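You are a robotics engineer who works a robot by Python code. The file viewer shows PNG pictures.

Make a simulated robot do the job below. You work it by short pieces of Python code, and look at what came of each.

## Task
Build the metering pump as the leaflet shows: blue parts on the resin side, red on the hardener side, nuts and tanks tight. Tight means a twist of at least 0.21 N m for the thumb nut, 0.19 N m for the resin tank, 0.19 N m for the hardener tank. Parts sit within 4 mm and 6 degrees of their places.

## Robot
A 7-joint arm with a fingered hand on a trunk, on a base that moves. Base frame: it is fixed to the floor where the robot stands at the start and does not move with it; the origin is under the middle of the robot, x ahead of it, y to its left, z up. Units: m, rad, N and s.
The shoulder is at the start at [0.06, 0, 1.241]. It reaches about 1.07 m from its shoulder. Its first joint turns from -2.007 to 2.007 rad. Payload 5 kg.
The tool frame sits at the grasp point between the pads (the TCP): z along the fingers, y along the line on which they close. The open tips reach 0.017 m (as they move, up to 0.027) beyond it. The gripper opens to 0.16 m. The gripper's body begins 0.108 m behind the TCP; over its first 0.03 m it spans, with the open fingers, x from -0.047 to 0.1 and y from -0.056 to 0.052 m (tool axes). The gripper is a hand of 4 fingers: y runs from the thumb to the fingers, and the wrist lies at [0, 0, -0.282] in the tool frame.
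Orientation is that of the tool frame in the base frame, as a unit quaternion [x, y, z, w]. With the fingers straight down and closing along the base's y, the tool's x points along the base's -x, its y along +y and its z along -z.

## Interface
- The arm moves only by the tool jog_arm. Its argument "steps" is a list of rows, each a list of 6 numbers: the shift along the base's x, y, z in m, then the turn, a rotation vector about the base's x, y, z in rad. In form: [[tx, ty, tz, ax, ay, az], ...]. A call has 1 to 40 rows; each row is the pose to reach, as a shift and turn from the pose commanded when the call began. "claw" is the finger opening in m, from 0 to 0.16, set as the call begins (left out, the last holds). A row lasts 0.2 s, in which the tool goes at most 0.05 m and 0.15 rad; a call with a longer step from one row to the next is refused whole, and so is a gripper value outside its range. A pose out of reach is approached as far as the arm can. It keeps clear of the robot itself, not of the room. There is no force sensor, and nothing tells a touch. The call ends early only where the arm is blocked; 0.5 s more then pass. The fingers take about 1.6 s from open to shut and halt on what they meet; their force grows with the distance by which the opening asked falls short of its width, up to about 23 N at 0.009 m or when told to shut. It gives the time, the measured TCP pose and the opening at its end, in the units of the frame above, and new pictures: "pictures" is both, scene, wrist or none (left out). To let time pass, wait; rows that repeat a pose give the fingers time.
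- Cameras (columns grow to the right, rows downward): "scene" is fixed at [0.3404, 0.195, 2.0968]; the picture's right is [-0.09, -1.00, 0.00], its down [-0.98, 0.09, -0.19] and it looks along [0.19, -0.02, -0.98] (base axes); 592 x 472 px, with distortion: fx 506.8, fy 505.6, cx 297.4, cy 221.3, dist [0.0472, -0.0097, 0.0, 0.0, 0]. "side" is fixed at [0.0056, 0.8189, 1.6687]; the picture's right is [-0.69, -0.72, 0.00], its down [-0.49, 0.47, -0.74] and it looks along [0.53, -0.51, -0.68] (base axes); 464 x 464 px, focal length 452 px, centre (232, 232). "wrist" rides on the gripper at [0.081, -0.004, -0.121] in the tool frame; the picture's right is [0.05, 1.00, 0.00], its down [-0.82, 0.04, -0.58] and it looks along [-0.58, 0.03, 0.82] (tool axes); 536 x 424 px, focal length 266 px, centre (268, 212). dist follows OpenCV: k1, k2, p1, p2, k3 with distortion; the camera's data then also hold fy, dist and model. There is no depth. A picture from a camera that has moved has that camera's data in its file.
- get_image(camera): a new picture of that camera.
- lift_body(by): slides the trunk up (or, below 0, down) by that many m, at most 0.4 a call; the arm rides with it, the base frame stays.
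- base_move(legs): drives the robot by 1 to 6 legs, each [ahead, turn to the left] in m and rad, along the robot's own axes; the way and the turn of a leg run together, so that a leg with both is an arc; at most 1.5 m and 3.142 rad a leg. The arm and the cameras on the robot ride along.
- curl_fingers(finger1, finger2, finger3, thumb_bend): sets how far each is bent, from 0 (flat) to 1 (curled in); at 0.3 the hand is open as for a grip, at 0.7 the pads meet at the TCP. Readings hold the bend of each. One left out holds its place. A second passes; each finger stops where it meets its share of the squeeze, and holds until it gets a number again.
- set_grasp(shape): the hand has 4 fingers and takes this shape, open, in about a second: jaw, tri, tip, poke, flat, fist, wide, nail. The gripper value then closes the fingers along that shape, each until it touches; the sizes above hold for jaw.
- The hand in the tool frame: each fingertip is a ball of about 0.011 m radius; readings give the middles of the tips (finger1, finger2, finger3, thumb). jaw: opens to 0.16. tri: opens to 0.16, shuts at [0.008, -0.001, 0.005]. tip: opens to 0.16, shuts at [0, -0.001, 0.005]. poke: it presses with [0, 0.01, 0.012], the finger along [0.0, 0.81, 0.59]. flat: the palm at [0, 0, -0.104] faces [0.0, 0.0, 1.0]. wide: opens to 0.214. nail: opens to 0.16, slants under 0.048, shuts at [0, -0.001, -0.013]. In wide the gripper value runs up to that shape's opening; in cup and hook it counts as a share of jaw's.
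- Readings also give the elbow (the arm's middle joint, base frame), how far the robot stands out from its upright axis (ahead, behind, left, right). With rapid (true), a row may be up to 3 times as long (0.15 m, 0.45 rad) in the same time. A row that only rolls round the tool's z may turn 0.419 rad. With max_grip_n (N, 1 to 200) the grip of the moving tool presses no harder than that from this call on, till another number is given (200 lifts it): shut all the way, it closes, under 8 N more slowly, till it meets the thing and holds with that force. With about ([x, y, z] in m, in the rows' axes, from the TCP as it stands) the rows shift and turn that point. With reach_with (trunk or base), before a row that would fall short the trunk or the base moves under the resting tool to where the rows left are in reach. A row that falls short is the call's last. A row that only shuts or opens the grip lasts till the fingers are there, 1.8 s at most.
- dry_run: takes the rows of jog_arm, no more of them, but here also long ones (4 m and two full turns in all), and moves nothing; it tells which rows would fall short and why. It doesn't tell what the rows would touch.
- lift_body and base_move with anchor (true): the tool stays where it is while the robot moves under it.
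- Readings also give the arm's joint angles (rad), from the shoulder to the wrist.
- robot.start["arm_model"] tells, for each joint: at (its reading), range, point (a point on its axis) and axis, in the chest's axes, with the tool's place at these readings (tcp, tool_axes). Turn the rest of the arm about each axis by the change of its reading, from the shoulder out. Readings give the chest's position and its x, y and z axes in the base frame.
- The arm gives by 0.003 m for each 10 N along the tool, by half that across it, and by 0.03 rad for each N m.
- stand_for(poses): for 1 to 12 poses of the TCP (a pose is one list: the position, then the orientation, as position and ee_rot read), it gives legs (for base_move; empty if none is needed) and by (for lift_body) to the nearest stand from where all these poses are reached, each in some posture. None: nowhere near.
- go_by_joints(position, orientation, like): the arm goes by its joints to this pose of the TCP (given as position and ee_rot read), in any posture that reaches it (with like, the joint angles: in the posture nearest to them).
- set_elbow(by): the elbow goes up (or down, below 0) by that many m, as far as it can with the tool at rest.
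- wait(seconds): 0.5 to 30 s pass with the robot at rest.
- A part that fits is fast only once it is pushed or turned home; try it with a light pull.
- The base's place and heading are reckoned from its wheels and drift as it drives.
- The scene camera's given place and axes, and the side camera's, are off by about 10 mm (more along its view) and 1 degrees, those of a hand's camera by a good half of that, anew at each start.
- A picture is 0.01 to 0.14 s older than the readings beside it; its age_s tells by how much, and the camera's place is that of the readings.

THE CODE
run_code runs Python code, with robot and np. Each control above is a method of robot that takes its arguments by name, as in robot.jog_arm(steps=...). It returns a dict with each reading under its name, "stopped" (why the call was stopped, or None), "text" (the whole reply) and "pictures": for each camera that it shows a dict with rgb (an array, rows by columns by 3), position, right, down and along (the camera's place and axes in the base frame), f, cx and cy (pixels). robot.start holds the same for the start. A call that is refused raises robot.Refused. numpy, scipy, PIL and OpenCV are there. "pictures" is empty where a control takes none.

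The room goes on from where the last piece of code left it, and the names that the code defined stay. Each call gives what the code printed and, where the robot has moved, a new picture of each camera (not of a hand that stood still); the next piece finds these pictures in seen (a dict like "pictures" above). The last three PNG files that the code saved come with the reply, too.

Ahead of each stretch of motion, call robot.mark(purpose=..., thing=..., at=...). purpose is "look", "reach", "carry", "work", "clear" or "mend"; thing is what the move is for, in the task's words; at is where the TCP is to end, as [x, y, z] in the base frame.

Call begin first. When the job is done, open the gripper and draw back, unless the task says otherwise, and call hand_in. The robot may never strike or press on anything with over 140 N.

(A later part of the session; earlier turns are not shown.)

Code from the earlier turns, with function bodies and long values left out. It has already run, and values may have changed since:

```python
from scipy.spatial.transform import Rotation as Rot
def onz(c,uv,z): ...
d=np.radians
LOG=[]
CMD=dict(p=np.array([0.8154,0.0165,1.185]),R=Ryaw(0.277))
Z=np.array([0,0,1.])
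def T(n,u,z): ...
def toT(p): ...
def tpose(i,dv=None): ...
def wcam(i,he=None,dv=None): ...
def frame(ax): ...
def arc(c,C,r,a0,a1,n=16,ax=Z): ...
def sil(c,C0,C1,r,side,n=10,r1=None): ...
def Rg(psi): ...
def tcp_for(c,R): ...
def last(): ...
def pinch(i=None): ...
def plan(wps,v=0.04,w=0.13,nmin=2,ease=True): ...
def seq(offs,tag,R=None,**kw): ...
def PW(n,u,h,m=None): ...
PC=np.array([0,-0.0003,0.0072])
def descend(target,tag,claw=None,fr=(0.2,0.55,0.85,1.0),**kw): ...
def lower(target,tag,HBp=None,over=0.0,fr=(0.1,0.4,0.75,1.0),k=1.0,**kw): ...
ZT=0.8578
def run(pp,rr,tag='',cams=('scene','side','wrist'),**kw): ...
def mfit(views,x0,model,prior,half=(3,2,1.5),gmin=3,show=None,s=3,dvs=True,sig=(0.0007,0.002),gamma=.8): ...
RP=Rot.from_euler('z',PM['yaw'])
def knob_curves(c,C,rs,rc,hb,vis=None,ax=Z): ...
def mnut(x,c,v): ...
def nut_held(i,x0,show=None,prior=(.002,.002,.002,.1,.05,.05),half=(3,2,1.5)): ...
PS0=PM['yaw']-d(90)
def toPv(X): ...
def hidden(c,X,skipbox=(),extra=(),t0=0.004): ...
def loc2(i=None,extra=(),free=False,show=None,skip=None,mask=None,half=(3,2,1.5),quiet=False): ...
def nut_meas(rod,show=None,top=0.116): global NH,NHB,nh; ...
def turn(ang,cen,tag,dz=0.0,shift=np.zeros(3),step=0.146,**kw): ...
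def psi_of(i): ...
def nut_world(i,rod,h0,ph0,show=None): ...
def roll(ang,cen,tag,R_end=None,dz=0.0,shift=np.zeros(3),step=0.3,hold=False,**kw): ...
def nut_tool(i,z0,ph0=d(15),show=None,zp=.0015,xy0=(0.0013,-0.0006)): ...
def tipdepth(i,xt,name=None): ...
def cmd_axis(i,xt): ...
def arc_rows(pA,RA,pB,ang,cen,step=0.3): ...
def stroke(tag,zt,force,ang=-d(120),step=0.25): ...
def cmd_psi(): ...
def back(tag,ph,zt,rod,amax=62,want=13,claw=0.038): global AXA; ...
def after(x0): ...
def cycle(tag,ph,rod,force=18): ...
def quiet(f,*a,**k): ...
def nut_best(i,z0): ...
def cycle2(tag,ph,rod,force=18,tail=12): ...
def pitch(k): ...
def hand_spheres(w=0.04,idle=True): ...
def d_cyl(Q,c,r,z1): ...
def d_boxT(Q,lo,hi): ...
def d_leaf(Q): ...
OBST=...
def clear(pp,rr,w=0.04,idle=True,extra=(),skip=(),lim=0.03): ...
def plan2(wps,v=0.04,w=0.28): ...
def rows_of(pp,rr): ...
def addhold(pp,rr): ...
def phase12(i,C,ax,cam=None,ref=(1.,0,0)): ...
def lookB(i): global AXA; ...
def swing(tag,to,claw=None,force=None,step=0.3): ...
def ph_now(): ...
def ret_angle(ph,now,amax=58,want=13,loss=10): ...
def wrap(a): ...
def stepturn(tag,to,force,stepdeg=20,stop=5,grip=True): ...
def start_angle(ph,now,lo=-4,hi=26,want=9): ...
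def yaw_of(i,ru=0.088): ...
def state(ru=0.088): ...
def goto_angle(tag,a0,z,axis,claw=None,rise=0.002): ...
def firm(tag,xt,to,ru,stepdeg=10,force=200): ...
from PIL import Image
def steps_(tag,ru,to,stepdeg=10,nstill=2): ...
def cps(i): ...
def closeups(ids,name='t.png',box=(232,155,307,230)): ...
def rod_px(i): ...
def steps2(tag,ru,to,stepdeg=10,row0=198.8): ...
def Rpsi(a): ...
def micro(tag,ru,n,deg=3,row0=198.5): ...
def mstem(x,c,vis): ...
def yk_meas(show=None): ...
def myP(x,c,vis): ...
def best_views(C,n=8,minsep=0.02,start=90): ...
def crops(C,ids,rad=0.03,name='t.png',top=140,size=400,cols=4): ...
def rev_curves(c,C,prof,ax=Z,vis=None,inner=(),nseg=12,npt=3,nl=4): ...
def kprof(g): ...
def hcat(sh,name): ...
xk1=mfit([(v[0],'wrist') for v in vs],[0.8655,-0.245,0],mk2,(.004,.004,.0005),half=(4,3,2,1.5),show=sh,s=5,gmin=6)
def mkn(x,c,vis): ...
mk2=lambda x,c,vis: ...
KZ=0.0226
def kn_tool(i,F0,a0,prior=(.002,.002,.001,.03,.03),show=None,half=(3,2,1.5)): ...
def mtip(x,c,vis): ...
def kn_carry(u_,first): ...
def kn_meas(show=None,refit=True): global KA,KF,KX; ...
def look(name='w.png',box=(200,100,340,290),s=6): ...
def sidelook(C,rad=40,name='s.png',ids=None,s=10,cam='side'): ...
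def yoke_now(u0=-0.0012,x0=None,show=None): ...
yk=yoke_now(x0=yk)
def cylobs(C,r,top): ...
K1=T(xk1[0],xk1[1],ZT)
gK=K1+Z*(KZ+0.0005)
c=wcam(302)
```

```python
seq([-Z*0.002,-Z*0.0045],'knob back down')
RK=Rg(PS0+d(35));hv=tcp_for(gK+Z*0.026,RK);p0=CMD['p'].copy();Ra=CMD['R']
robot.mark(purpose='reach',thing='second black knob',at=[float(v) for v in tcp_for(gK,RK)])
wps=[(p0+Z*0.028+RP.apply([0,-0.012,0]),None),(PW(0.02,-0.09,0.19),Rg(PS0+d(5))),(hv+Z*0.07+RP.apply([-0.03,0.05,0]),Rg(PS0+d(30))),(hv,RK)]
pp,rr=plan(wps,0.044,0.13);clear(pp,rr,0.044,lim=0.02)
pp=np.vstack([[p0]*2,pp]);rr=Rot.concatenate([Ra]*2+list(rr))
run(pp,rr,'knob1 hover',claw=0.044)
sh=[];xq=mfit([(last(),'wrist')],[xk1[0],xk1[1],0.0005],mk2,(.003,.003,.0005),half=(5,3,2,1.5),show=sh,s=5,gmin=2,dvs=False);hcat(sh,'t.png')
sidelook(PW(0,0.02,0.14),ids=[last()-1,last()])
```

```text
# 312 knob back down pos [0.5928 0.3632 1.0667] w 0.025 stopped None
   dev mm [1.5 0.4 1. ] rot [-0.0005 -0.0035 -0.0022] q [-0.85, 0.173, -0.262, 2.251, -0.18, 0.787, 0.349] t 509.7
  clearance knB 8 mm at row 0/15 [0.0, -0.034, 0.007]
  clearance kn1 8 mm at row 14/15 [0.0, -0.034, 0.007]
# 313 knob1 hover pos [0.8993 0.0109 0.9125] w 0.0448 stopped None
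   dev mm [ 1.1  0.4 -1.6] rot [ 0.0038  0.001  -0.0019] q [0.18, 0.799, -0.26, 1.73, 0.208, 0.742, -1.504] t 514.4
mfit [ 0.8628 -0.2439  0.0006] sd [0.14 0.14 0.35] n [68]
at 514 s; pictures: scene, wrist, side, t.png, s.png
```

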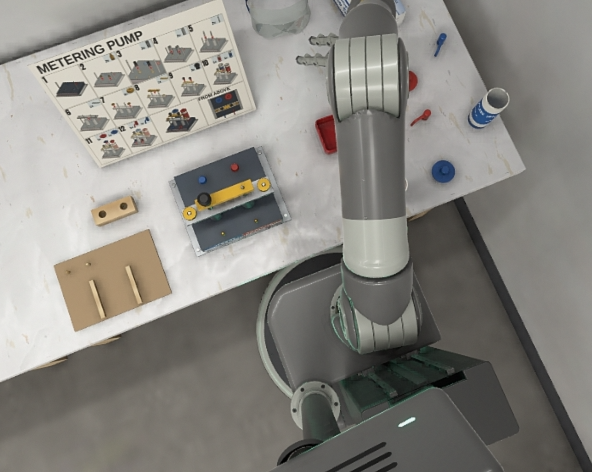

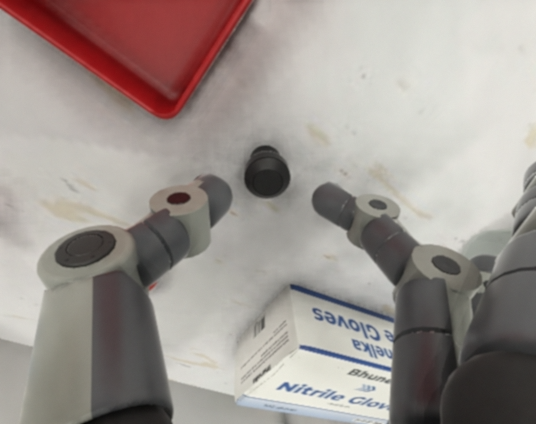

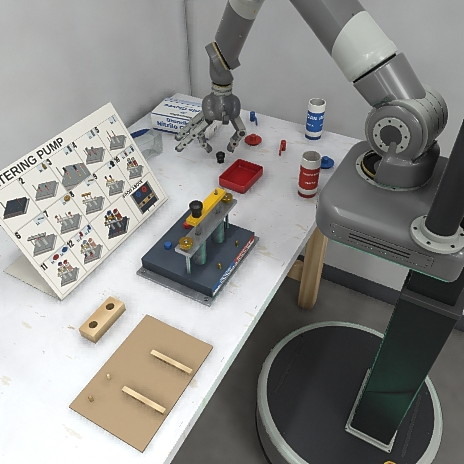

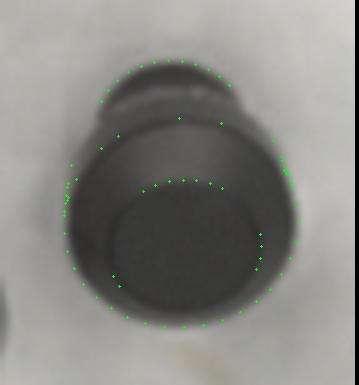

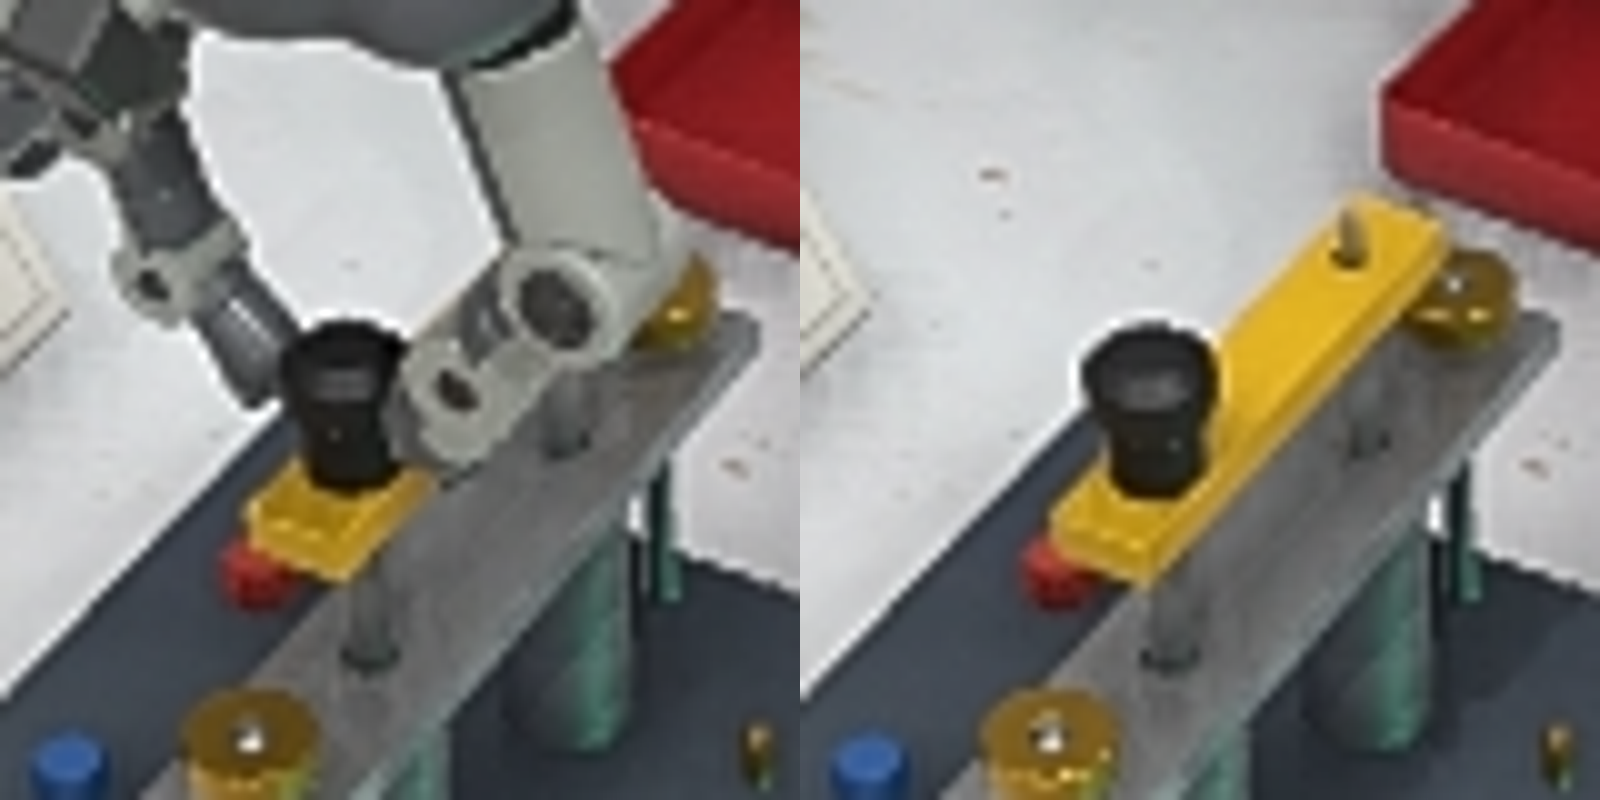

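```python
gK=T(xq[0],xq[1],ZT+0.0005)+Z*KZ
descend(gK+CMD['R'].apply([-0.0006,0.0008,0])*[1,1,0],'knob1 straddle')
p,R=tpose(last());a_=R.inv().apply(Z);sh=[];xt=kn_tool(last(),R.inv().apply(gK-p),a_[:2],prior=(.002,.002,.0007,.003,.003),show=sh);print(xt[:3]-PC,toT(pinch()))
o=R.apply(xt[:3]-PC-[0.0008,-0.0008,0]);o[2]=np.clip(o[2],-0.002,0.002);print(o)
assert np.linalg.norm(o)<0.004
seq([o]*5,'knob1 grip',claw=0.0,max_grip_n=6)
xt=kn_tool(last(),PC+[0.0008,-0.001,0],a_[:2],show=sh);print(LOG[-1]['r']['fingertips'])
assert LOG[-1]['r']['width']>0.021 and abs(xt[0]-0.0008)<0.002
robot.mark(purpose='carry',thing='second black knob: onto the hardener-side piston stem',at=[float(v) for v in PW(0,-0.042,0.168)])
seq([Z*0.003,Z*0.012,Z*0.026,Z*0.04],'knob1 lift',max_grip_n=8)
xt=kn_tool(last(),xt[:3],xt[3:],show=sh,prior=(.002,.002,.001,.04,.04));hcat(sh,'t.png')
```

```text
# 314 knob1 straddle pos [0.8994 0.0095 0.8881] w 0.0448 stopped None
   dev mm [ 2.2 -1.5 -1.1] rot [ 0.0012 -0.0002 -0.002 ] q [0.195, 0.843, -0.241, 1.724, 0.234, 0.693, -1.503] t 515.6
mfit [ 0.0022 -0.0007  0.0067  0.0009  0.056 ] sd [0.2  0.06 0.32 2.59 2.56] n [79]
[ 0.0022 -0.0004 -0.0005] [ 0.8645 -0.2458  0.8809]
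[-0.0009  0.0012  0.0005]
# 315 knob1 grip pos [0.8964 0.0122 0.8884] w 0.0272 stopped None
   dev mm [ 0.1  0.1 -1.3] rot [ 0.0006 -0.0021 -0.002 ] q [0.176, 0.84, -0.262, 1.731, 0.26, 0.698, -1.524] t 517.0
mfit [ 0.0006 -0.0022  0.007   0.0048  0.0317] sd [0.27 0.1  0.44 5.   6.57] n [47]
[[0.0303, 0.1175, -0.0089], [0.0, 0.0212, 0.0053], [-0.0305, 0.1191, -0.01], [0.0, -0.0266, 0.0032]]
# 316 knob1 lift pos [0.897  0.0127 0.9272] w 0.0256 stopped None
   dev mm [ 0.7  0.6 -2.5] rot [ 0.0025 -0.0027 -0.0039] q [0.157, 0.766, -0.284, 1.745, 0.209, 0.764, -1.513] t 518.3
mfit [ 0.0006 -0.0018  0.0072  0.0064  0.0409] sd [0.27 0.14 0.43 5.3  7.89] n [44]
at 518 s; pictures: scene, wrist, side, t.png
```

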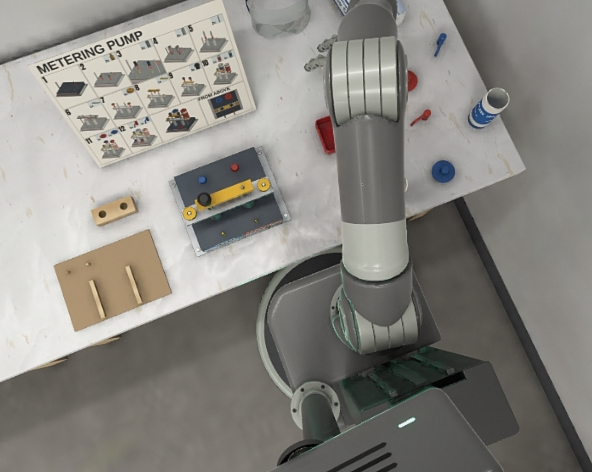

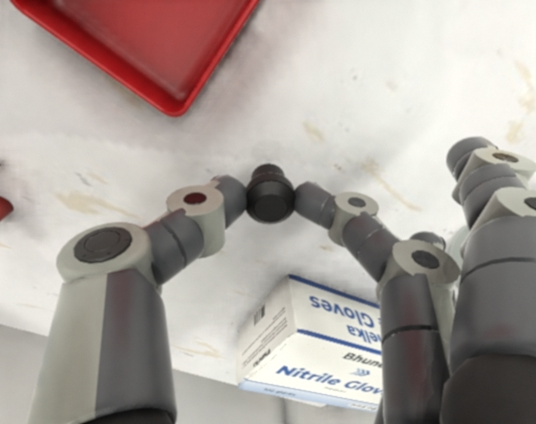

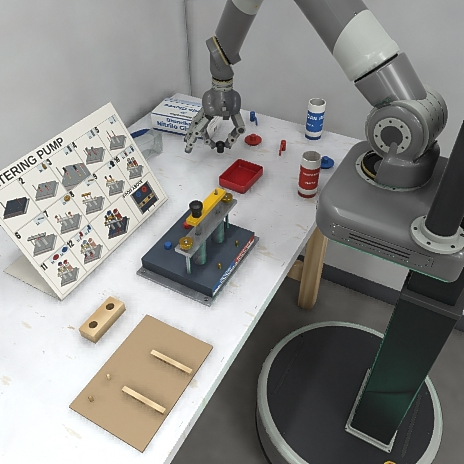

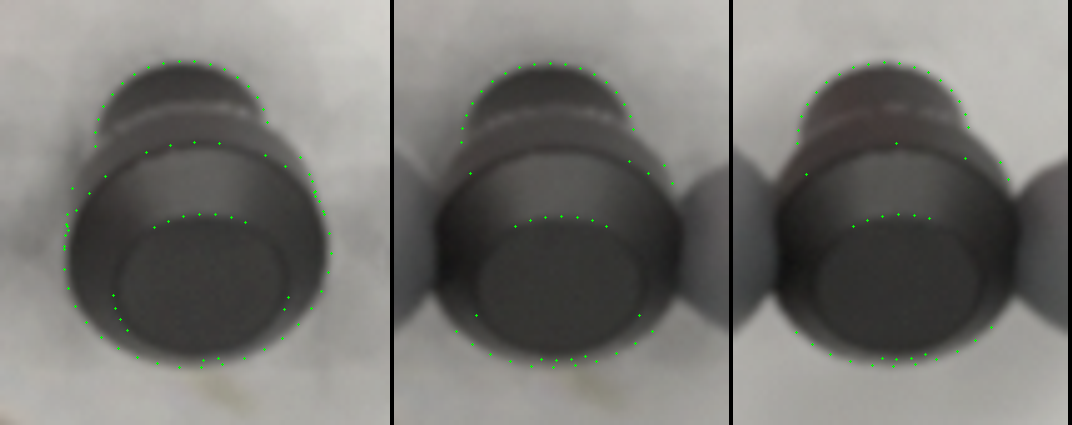

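```python
quiet(loc2,312,extra=[((0,0.088),0.017,0.086,0.102)])
print(mfit([(308,'wrist'),(309,'wrist'),(312,'wrist')],[0,-0.0415,0.153],mtip,(.001,.001,.0005),half=(2,1.5),dvs=False))
KA=frame([xt[3],xt[4],-1]);KF=xt[:3]-KA*KZ;KX=xt.copy();p0=CMD['p'].copy()
pp,rr=kn_carry(-0.0415,[(p0+Z*0.08+RP.apply([-0.045,0.06,0]),Rg(PS0+d(22))),(PW(0.04,-0.15,0.2),Rg(PS0+d(4)))])
run(pp,rr,'knob over R');sh=[];F=kn_meas(sh);Image.fromarray(np.array(sh[1])).save('t.png');look()
```

```text
mfit [-0.0011 -0.0417  0.1531] sd [0.1  0.56 0.43] n [12, 15, 15]
[-0.0011 -0.0417  0.1531]
  clearance pisR 6 mm at row 12/13 [0.001, -0.002, 0.022]
# 317 knob over R pos [0.6189 0.2842 1.0873] w 0.0256 stopped None
   dev mm [ 3.3  0.3 -1.3] rot [-0.0043  0.0021  0.0034] q [-0.71, 0.052, -0.318, 2.327, -0.211, 0.848, 0.143] t 521.3
knob foot [  2.  -41.1 160.6] axis [ 0.004 -0.005  1.   ] in hand [ 0.5 -1.7  7.1] [-0.001  0.042] dev [ 2.1  1.  -1.5] dv [-0.7  0.3 -0.2  1.7 -0.7 -1.1]
at 521 s; pictures: scene, wrist, side, t.png, w.png
```

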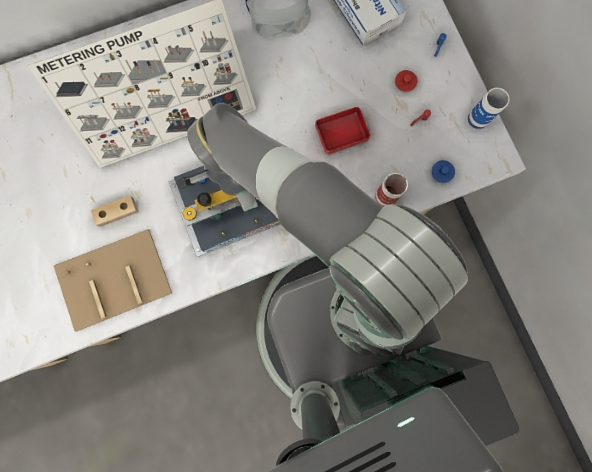

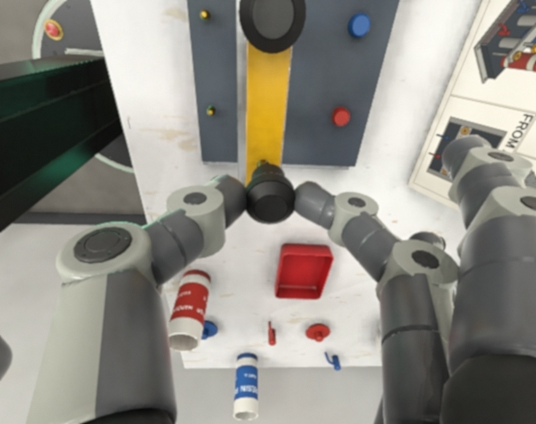

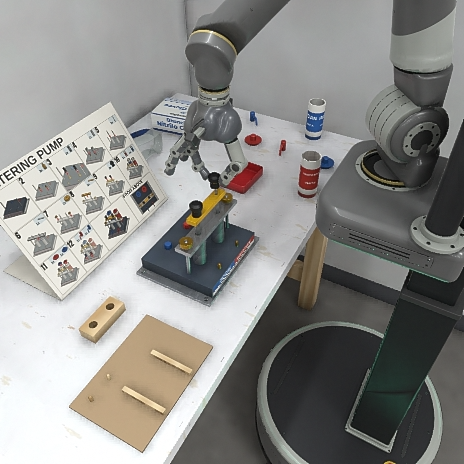

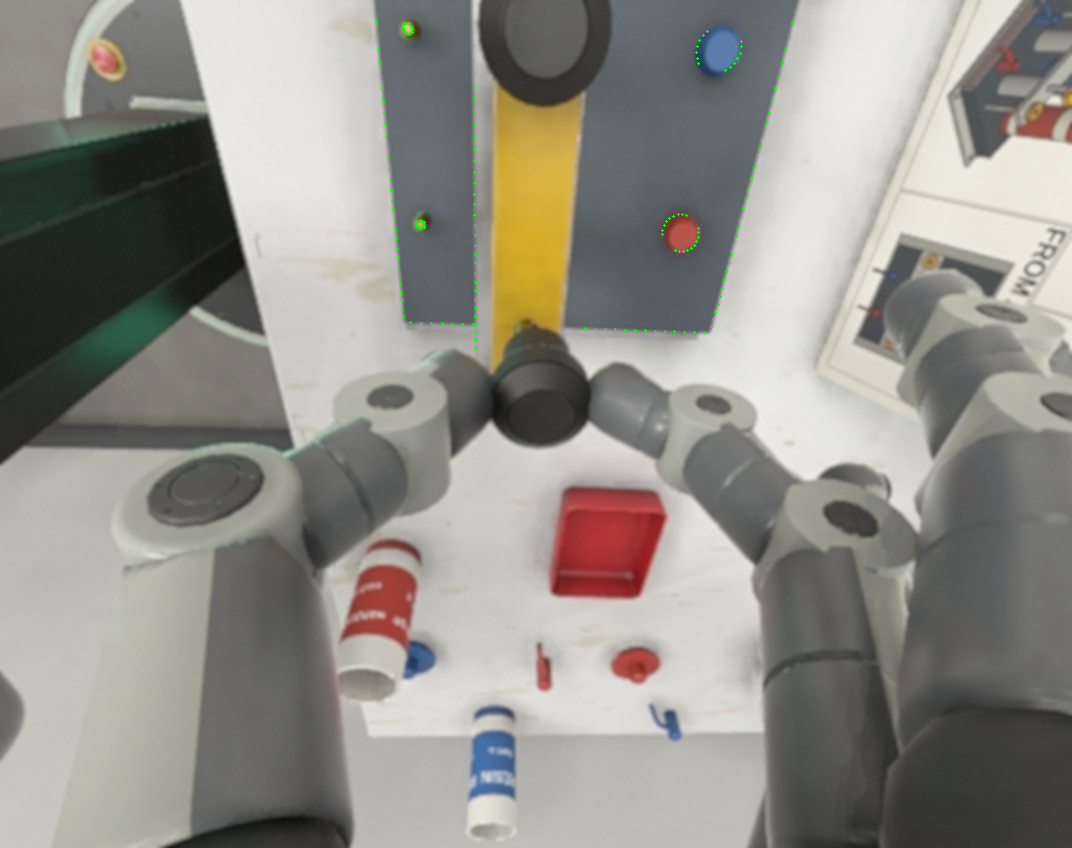

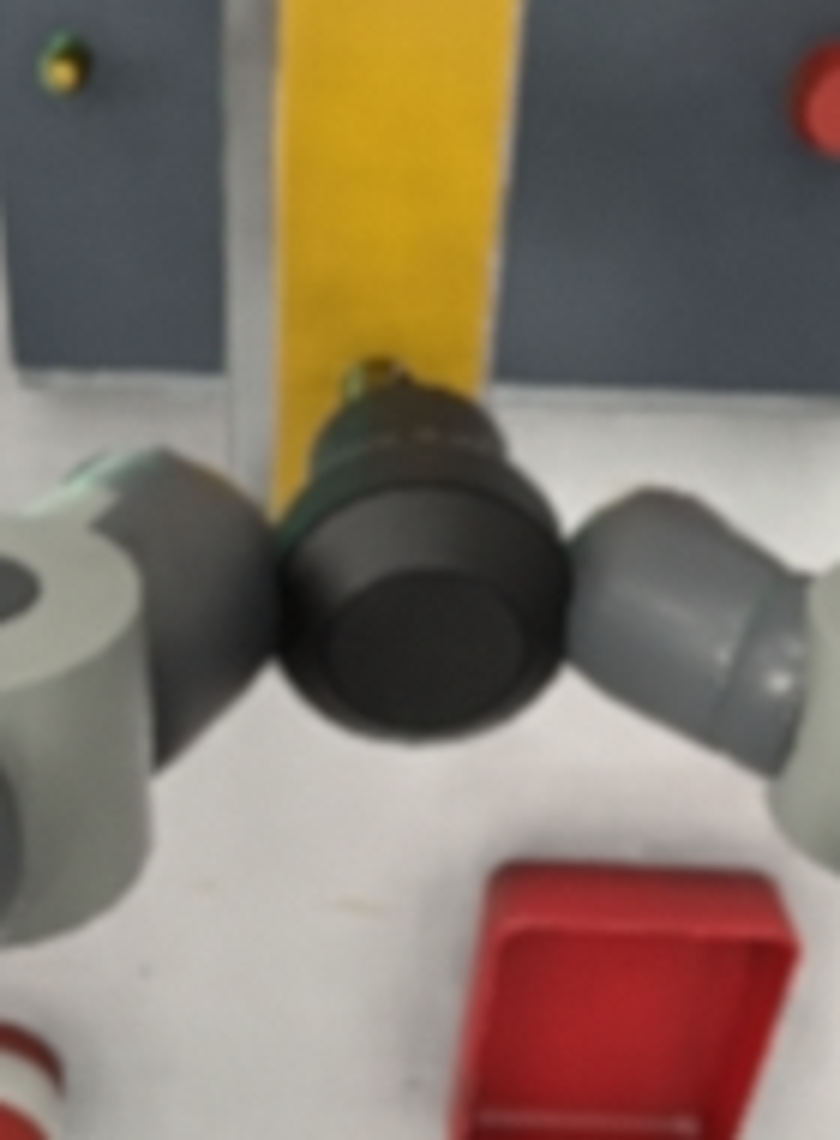

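```python
SR=np.array([-0.0008,-0.0418])
lower(PW(*SR,0.1565),'knob near',KF,fr=(0.3,0.8,1.0),k=0.6);F=kn_meas()
if np.linalg.norm(F[:2]-SR)<0.0016:
    lower(PW(*SR,0.1445),'knob on',KF,fr=(0.1,0.35,0.65,1.0),k=0.6);F=kn_meas()
look();sidelook(PW(0,-0.02,0.14))
```

```text
# 318 knob near pos [0.6158 0.2823 1.0828] w 0.0256 stopped None
   dev mm [ 1.7 -0.4 -1.4] rot [-0.0019  0.0053  0.0035] q [-0.709, 0.052, -0.316, 2.34, -0.202, 0.831, 0.145] t 522.1
knob foot [ -1.2 -42.4 156.2] axis [ 0.003 -0.011  1.   ] in hand [ 0.6 -1.7  7. ] [-0.004  0.039] dev [ 1.  -0.2 -1.6] dv [-0.8  0.1 -0.1  1.  -0.4 -1.1]
# 319 knob on pos [0.6157 0.2843 1.072 ] w 0.0255 stopped None
   dev mm [ 0.8  1.  -0.2] rot [-0.0019  0.0053  0.0035] q [-0.705, 0.079, -0.314, 2.349, -0.178, 0.791, 0.145] t 523.3
knob foot [ -0.6 -41.4 144.8] axis [ 0.008 -0.013  1.   ] in hand [ 0.6 -1.6  7. ] [-0.007  0.045] dev [ 0.6  0.4 -1. ] dv [-0.3 -0.6 -0.5  0.6 -2.4 -1.3]
at 523 s; pictures: scene, wrist, side, w.png, s.png
```

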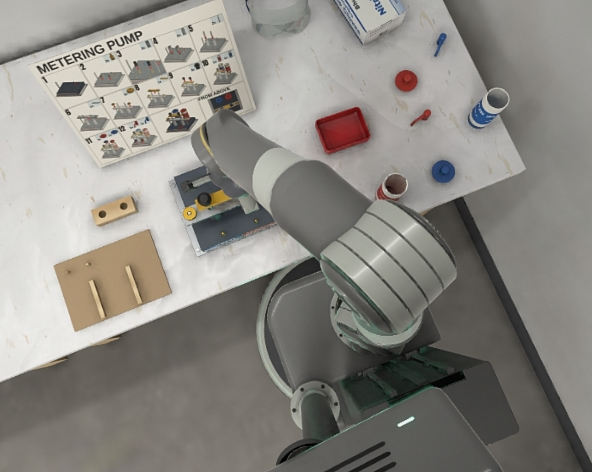

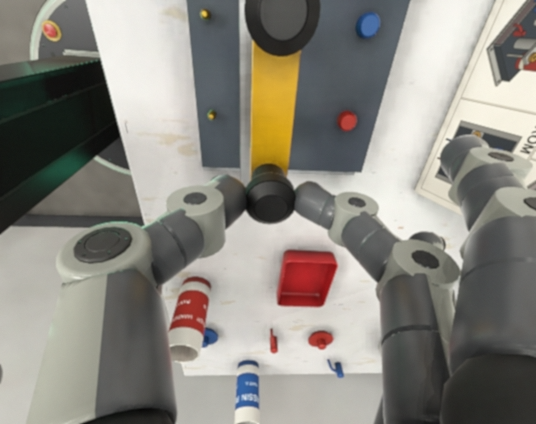

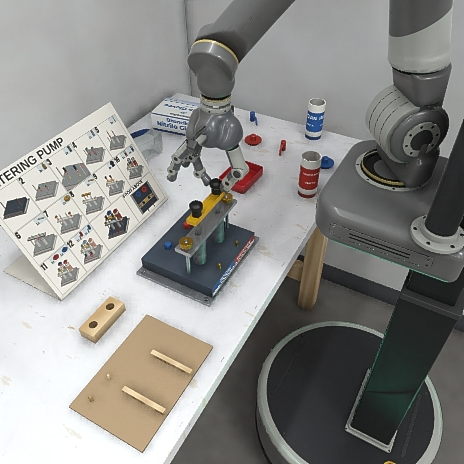

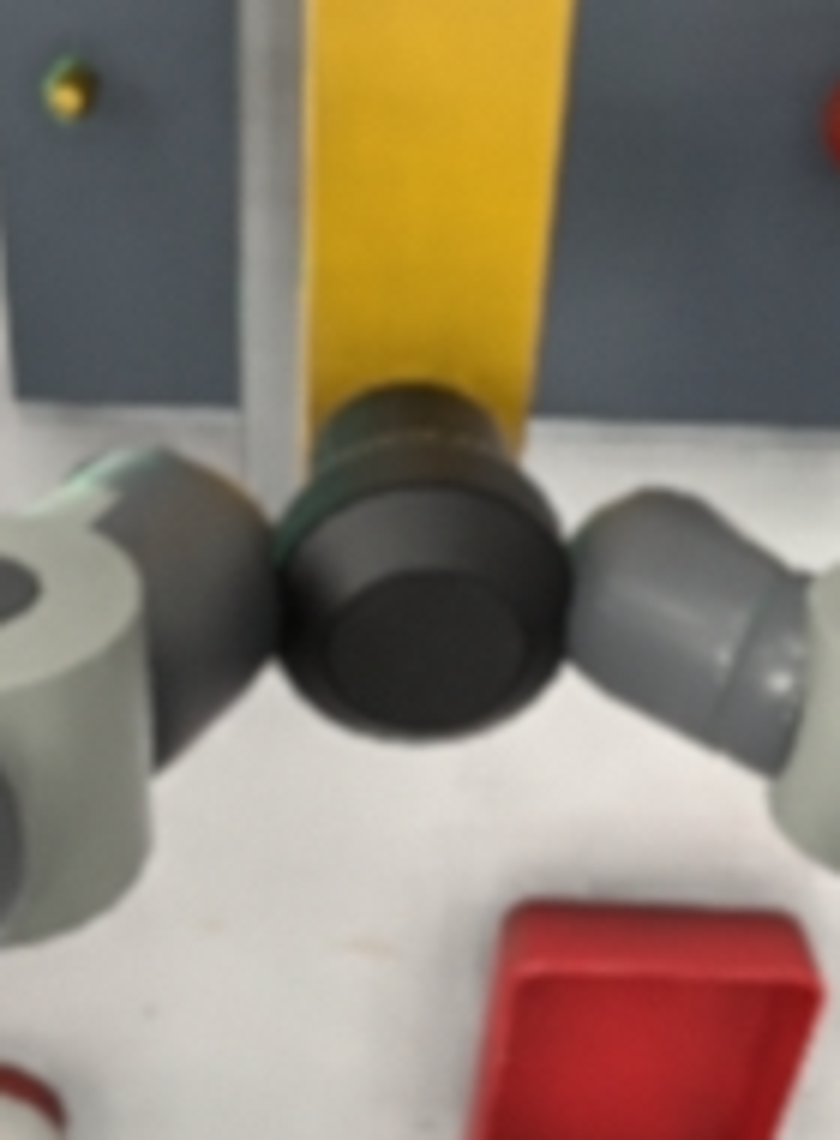

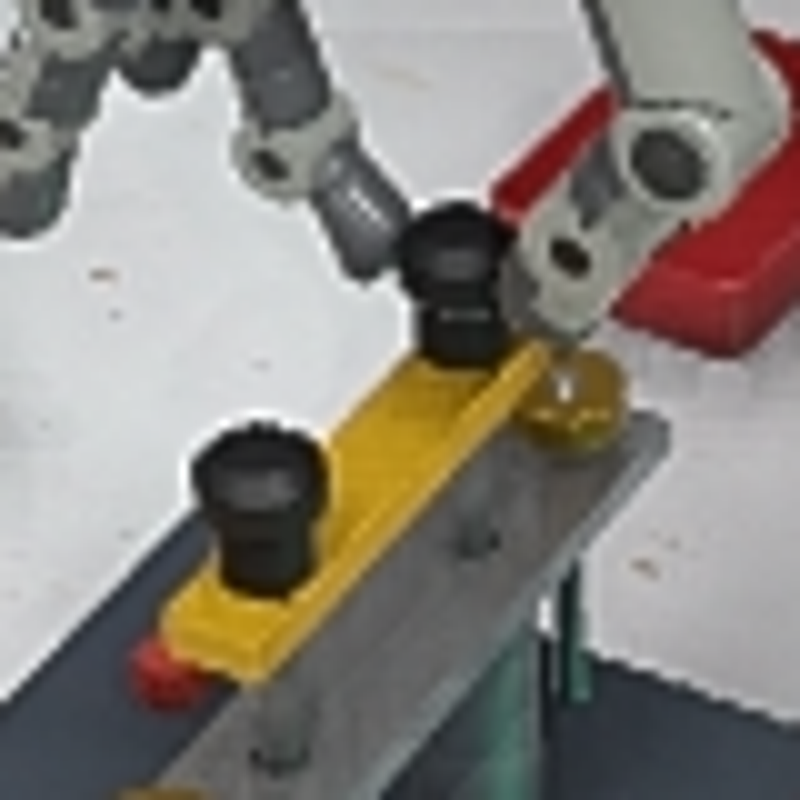

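```python
robot.mark(purpose='work',thing='second black knob: press it home',at=[float(v) for v in CMD['p']-Z*0.005])
seq([-Z*0.002,-Z*0.005,-Z*0.008,-Z*0.0105,-Z*0.0125],'knob press',max_grip_n=20);F=kn_meas();print(LOG[-1]['r']['fingertips'])
seq([Z*0.004,Z*0.008,Z*0.0115],'knob pull');F=kn_meas()
look();sidelook(PW(0,-0.02,0.14),ids=[last()-2,last()-1,last()],s=8)
```

```text
# 320 knob press pos [0.6148 0.2829 1.066 ] w 0.0262 stopped None
   dev mm [-0.1 -0.4  6.3] rot [ 0.0021 -0.0027  0.0035] q [-0.702, 0.093, -0.311, 2.356, -0.162, 0.761, 0.147] t 524.5
knob foot [ -0.4 -41.3 140.3] axis [ 0.009 -0.008  1.   ] in hand [ 0.4 -1.   5.5] [0.001 0.053] dev [0.2 0.7 5.5] dv [-0.2  0.3 -0.2  0.7 -0.1 -0.9]
[[0.0297, 0.095, 0.0054], [-0.0002, 0.0203, 0.0057], [-0.0298, 0.0945, 0.0039], [0.0009, -0.0241, 0.0033]]
# 321 knob pull pos [0.6165 0.2837 1.0694] w 0.0255 stopped None
   dev mm [ 1.6  0.4 -1.8] rot [ 0.0033 -0.0011  0.0035] q [-0.702, 0.079, -0.311, 2.356, -0.175, 0.777, 0.147] t 525.6
knob foot [ -1.  -42.3 144.1] axis [ 0.007 -0.022  1.   ] in hand [ 0.8 -1.2  6.2] [-0.013  0.049] dev [ 0.2 -1.1 -1.6] dv [-0.9 -0.8  0.2  0.1 -0.8 -1.1]
at 526 s; pictures: scene, wrist, side, w.png, s.png
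```

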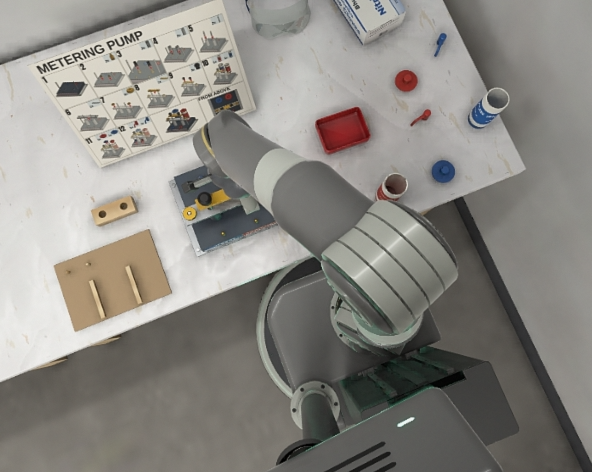

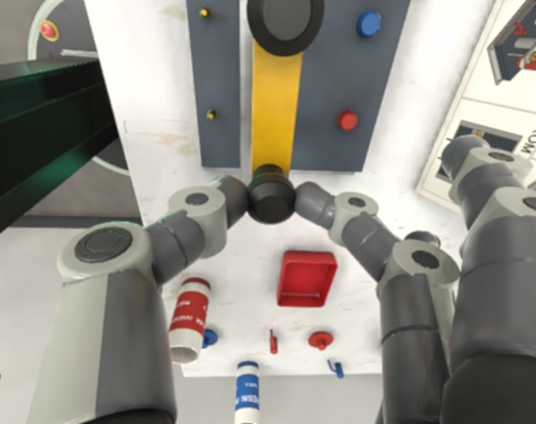

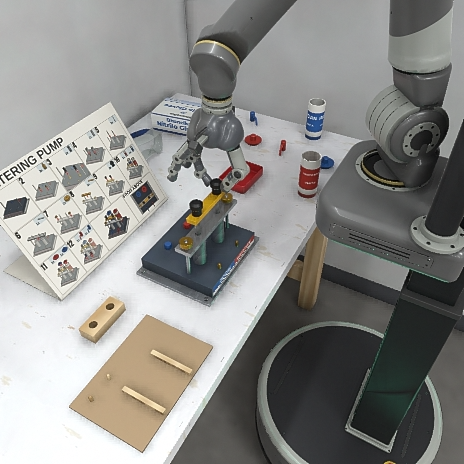

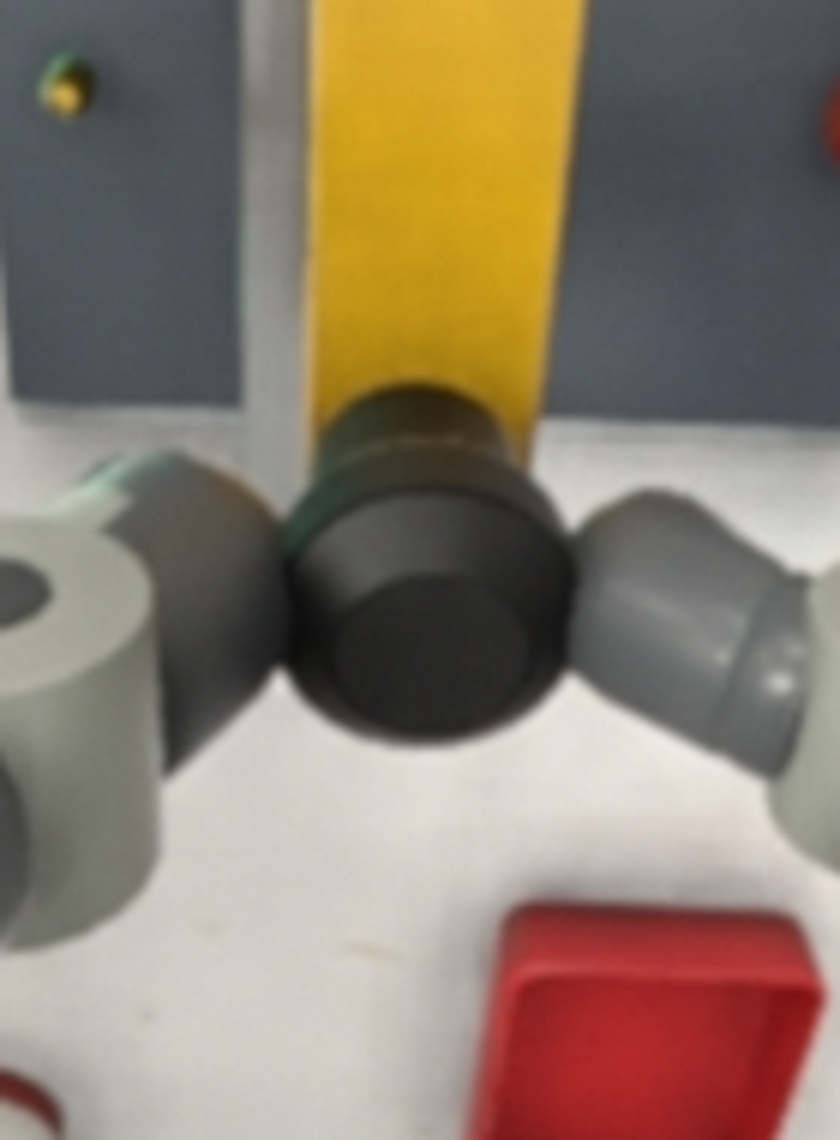

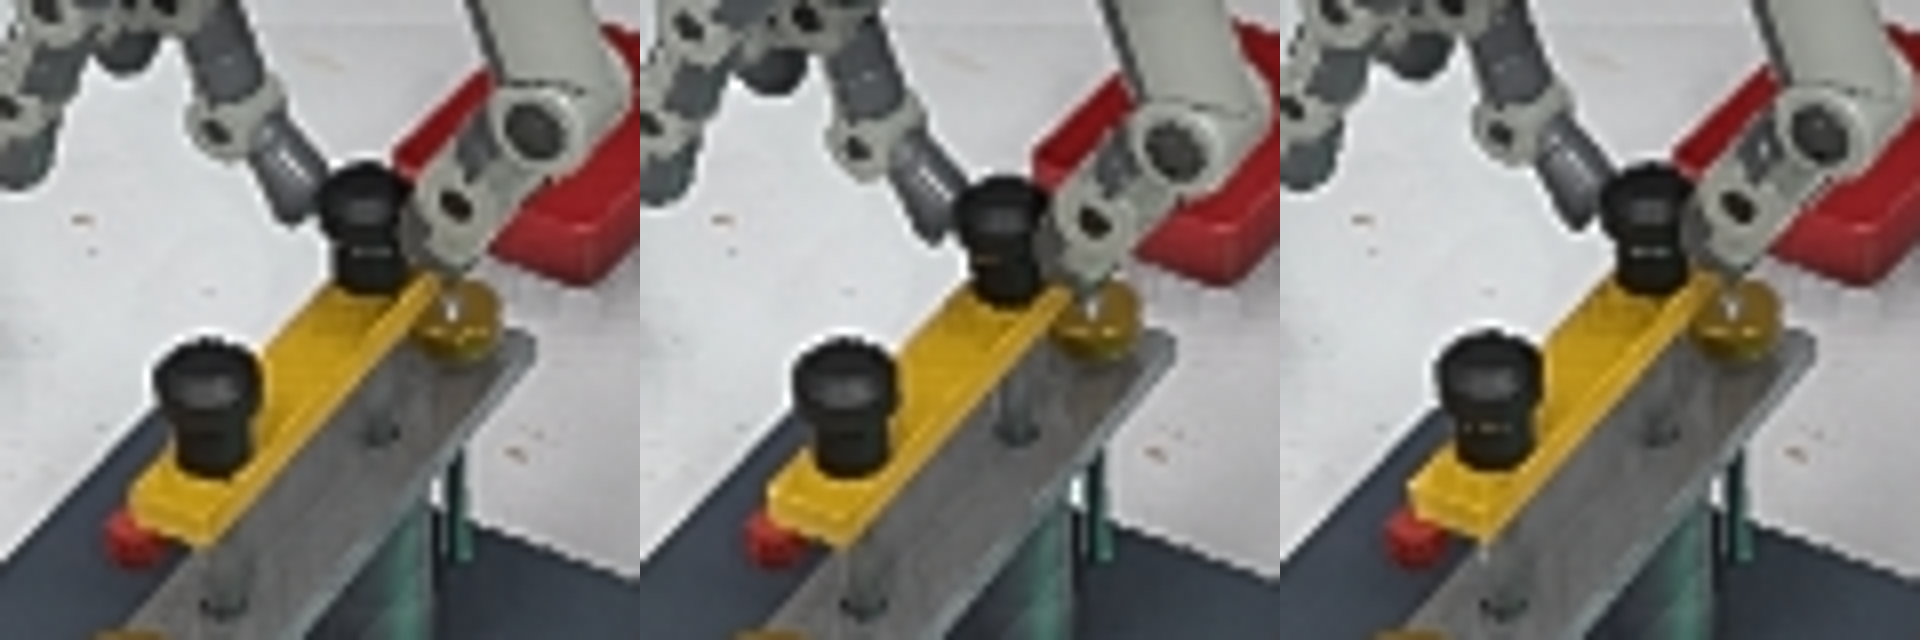

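```python
seq([-Z*0.002,-Z*0.005],'knob back down');F=kn_meas()
OBST['knR']=cylobs(PW(0,-0.042,0),0.0143,PW(0,0,0.173)[2]);OBST.pop('kn1',None)
TR=T(0.565,-0.231,0.92);TB=T(0.668,-0.5325,0.92)
vr=best_views(TR,4,0.05,start=0);vb=best_views(TB,4,0.05,start=0);print(vr,vb)
crops(TR,[v[0] for v in vr],0.085,'t1.png',top=255,size=480);crops(TB,[v[0] for v in vb],0.085,'t2.png',top=255,size=480)
a=LOG[-1]['pics']['side']['rgb'][90:210,230:350];Image.fromarray(a).resize((1080,1080),Image.BICUBIC).save('s.png')
```

```text
# 322 knob back down pos [0.6154 0.2836 1.0669] w 0.026 stopped None
   dev mm [0.5 0.3 0.7] rot [ 0.0033 -0.0011  0.0035] q [-0.7, 0.086, -0.311, 2.358, -0.169, 0.768, 0.145] t 526.4
knob foot [ -0.7 -42.1 141.4] axis [ 0.011 -0.022  1.   ] in hand [ 0.7 -1.2  6. ] [-0.013  0.054] dev [ 0.5 -0.7  0.6] dv [ 0.4 -0.2 -0.4  0.5 -0.4 -1.2]
[(288, np.float64(0.426)), (149, np.float64(0.427)), (0, np.float64(0.434)), (57, np.float64(0.452))] [(0, np.float64(0.54)), (322, np.float64(0.755)), (307, np.float64(0.84))]
at 526 s; pictures: scene, wrist, side, t1.png, t2.png, s.png
```

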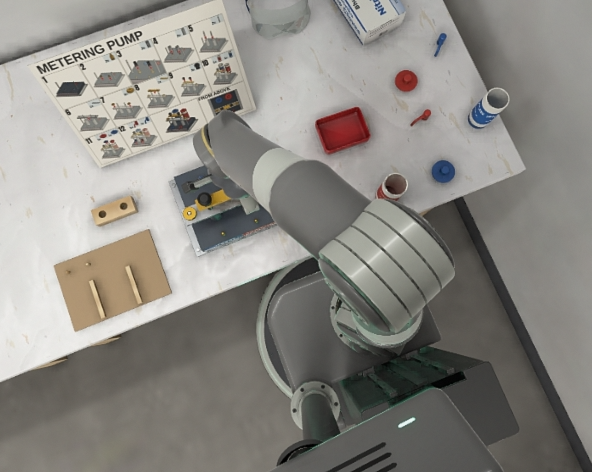

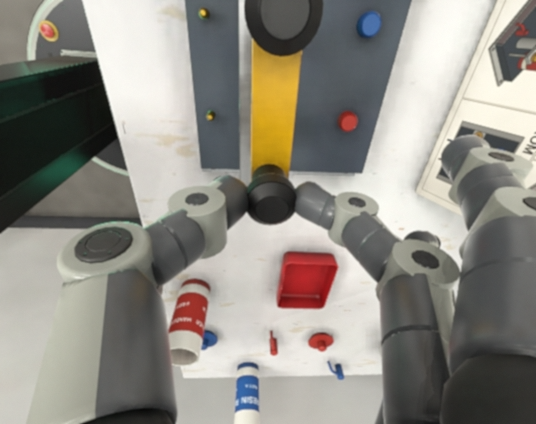

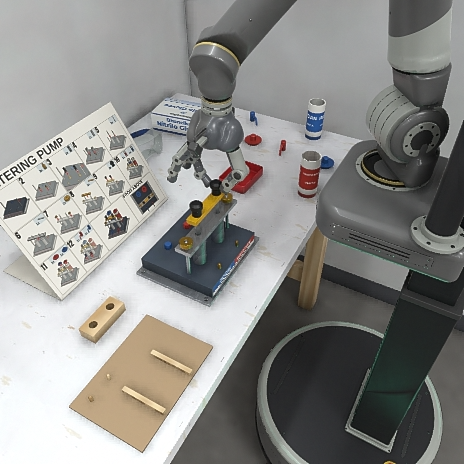

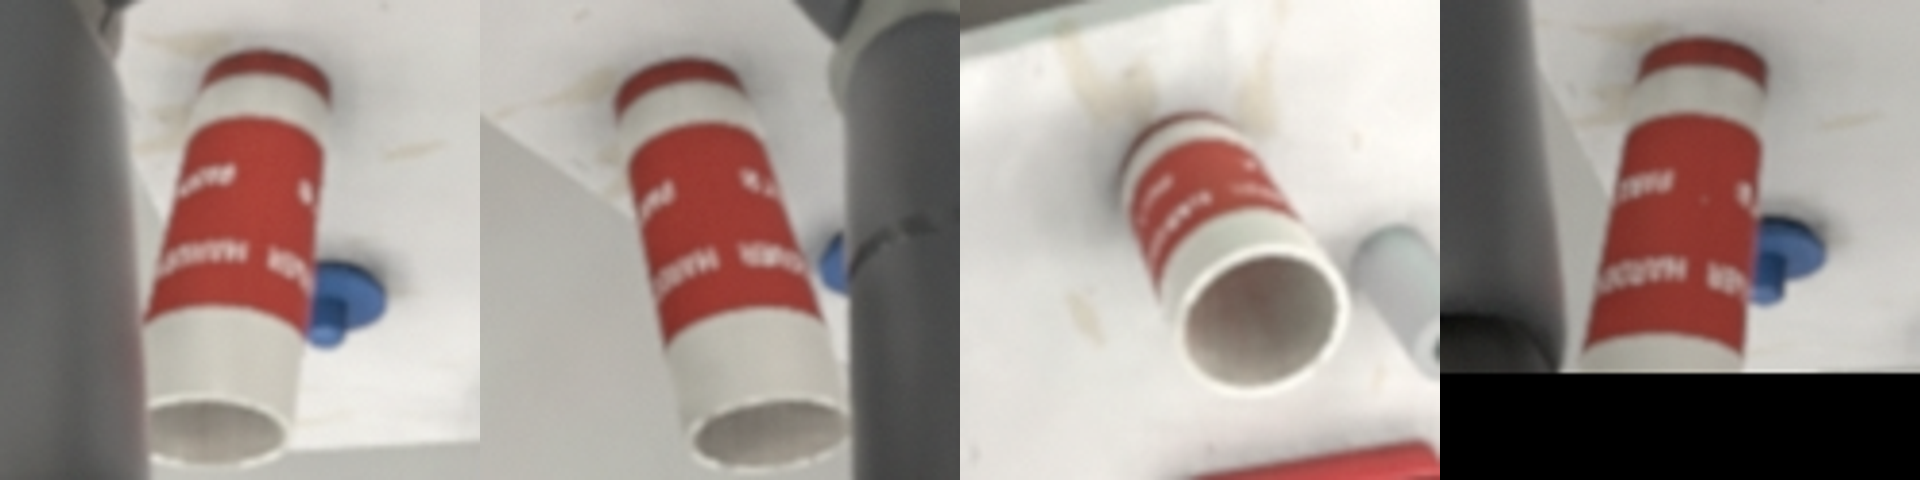

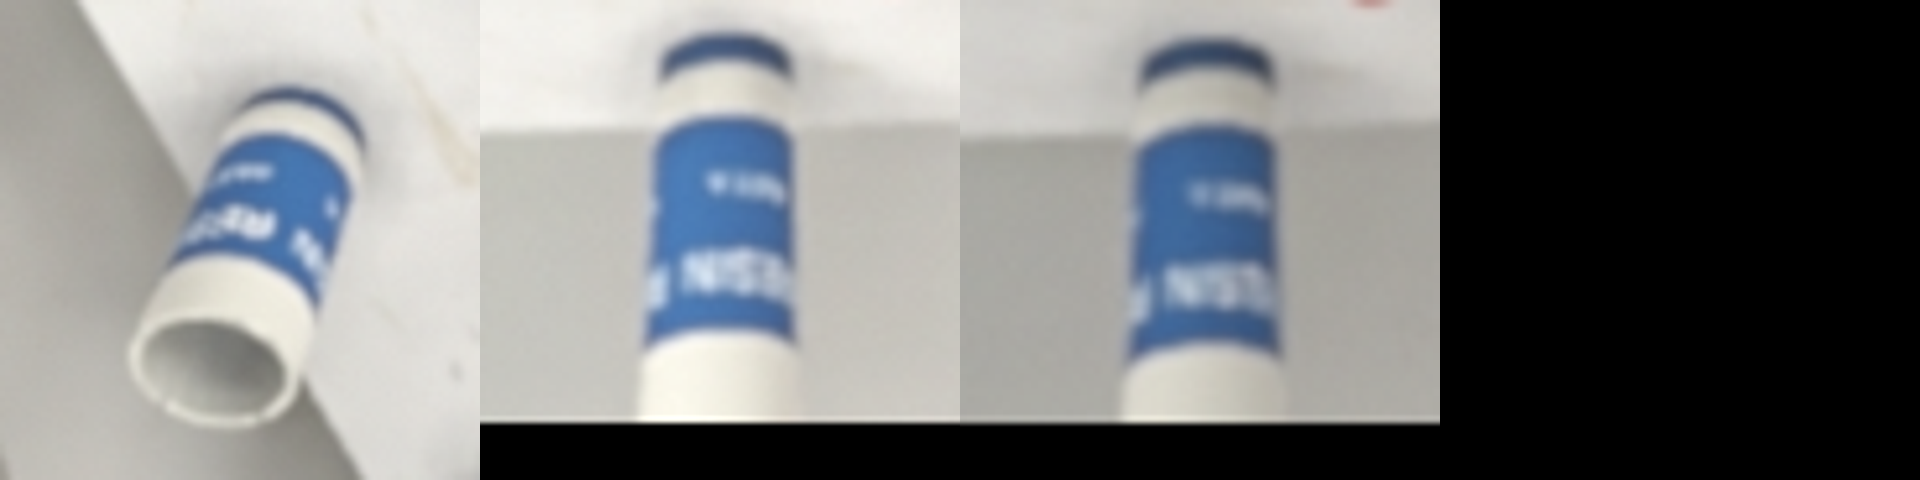

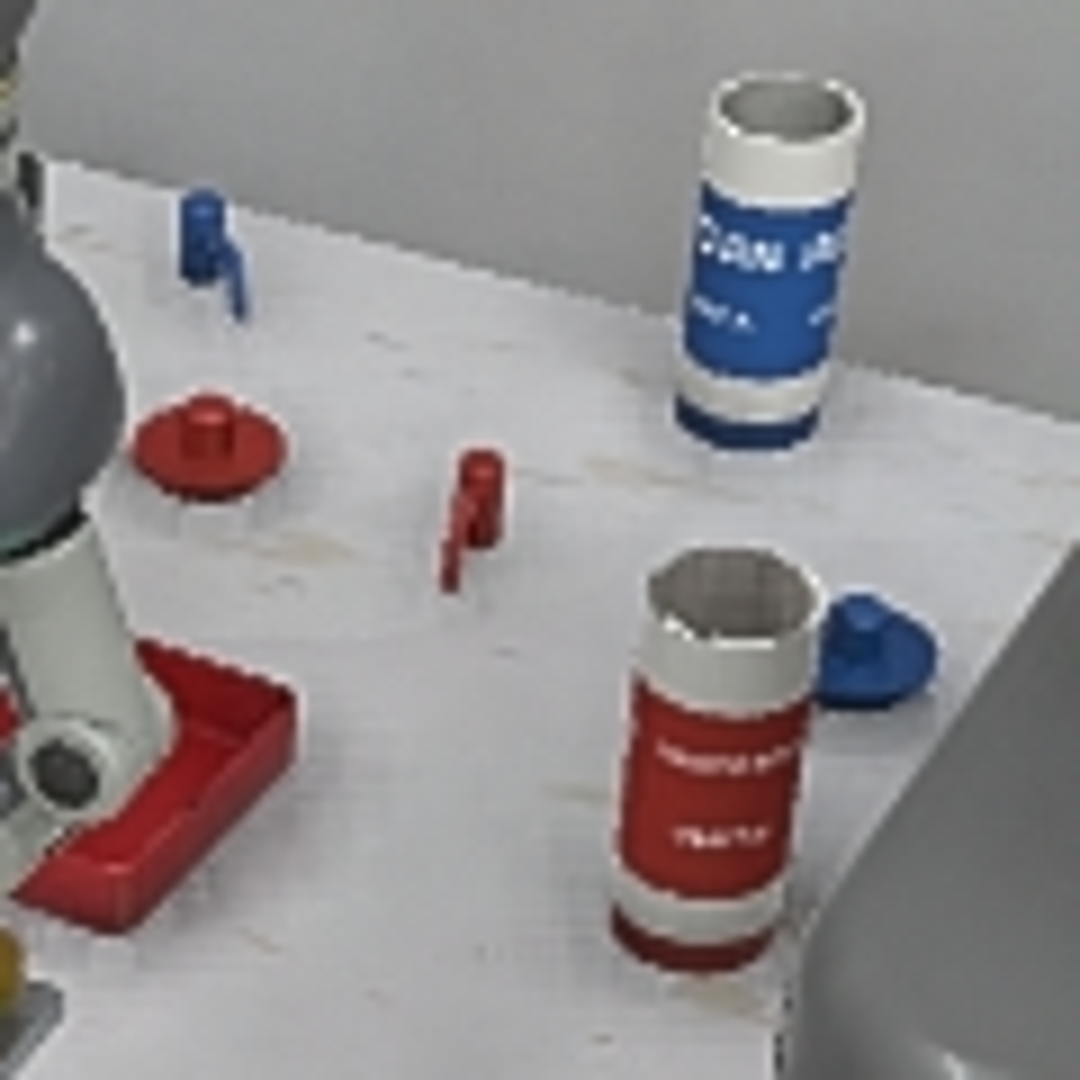

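```python
def tank_curves(c,F,g,ax=Z,vis=None):
    """F foot centre; g = r, H, inner r, collar top, label foot, label top"""
    r,H,ri,h1,h2,h3=g;ax=frame(ax);v=c['position']-F;D=np.linalg.norm(v-ax*(v@ax));am=np.degrees(np.arccos(min(r/D,0.99)))-8
    out={'f':arc(c,F,r,-am,am,16,ax),'h1':arc(c,F+ax*h1,r,-am,am,14,ax),'h2':arc(c,F+ax*h2,r,-am,am,14,ax),'h3':arc(c,F+ax*h3,r,-am,am,18,ax),
         'ro':arc(c,F+ax*H,r,am+20,340-am,20,ax),'ri':arc(c,F+ax*H,ri,0,350,30,ax),'l':sil(c,F+ax*(h2+0.003),F+ax*(h3-0.003),r,1,14),'r':sil(c,F+ax*(h2+0.003),F+ax*(h3-0.003),r,-1,14)}
    return out
mtk=lambda x,c,vis:tank_curves(c,T(x[0],x[1],ZT),x[2:])
sh=[];xTR=mfit([(0,'wrist'),(149,'wrist'),(290,'wrist'),(301,'wrist'),(322,'wrist'),(322,'side'),(313-20,'scene')],[0.565,-0.231,0.024,0.122,0.021,0.012,0.03,0.094],mtk,(.004,.004,.002,.006,.002,.003,.005,.005),half=(5,4,3,2,1.5),show=sh,s=4,gmin=4);hcat(sh,'t1.png')
sh=[];xTB=mfit([(0,'wrist'),(317,'wrist'),(306,'wrist'),(297,'wrist'),(322,'side'),(322,'scene')],[0.668,-0.5325,0.024,0.126,0.021,0.012,0.03,0.096],mtk,(.004,.004,.002,.008,.002,.003,.005,.008),half=(5,4,3,2,1.5),show=sh,s=4,gmin=4);hcat(sh,'t2.png')
```

```text
mfit [ 0.5645 -0.2274  0.0269  0.1241  0.0239  0.0127  0.0297  0.099 ] sd [0.17 0.22 0.08 0.18 0.1  0.23 0.21 0.17] n [115, 95, 131, 115, 65, 136, 113]
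mfit [ 0.667  -0.5286  0.0268  0.1236  0.0235  0.0122  0.0296  0.0988] sd [0.2  0.3  0.12 0.32 0.18 0.3  0.27 0.26] n [123, 111, 86, 64, 135, 121]
at 526 s; pictures: t1.png, t2.png
```

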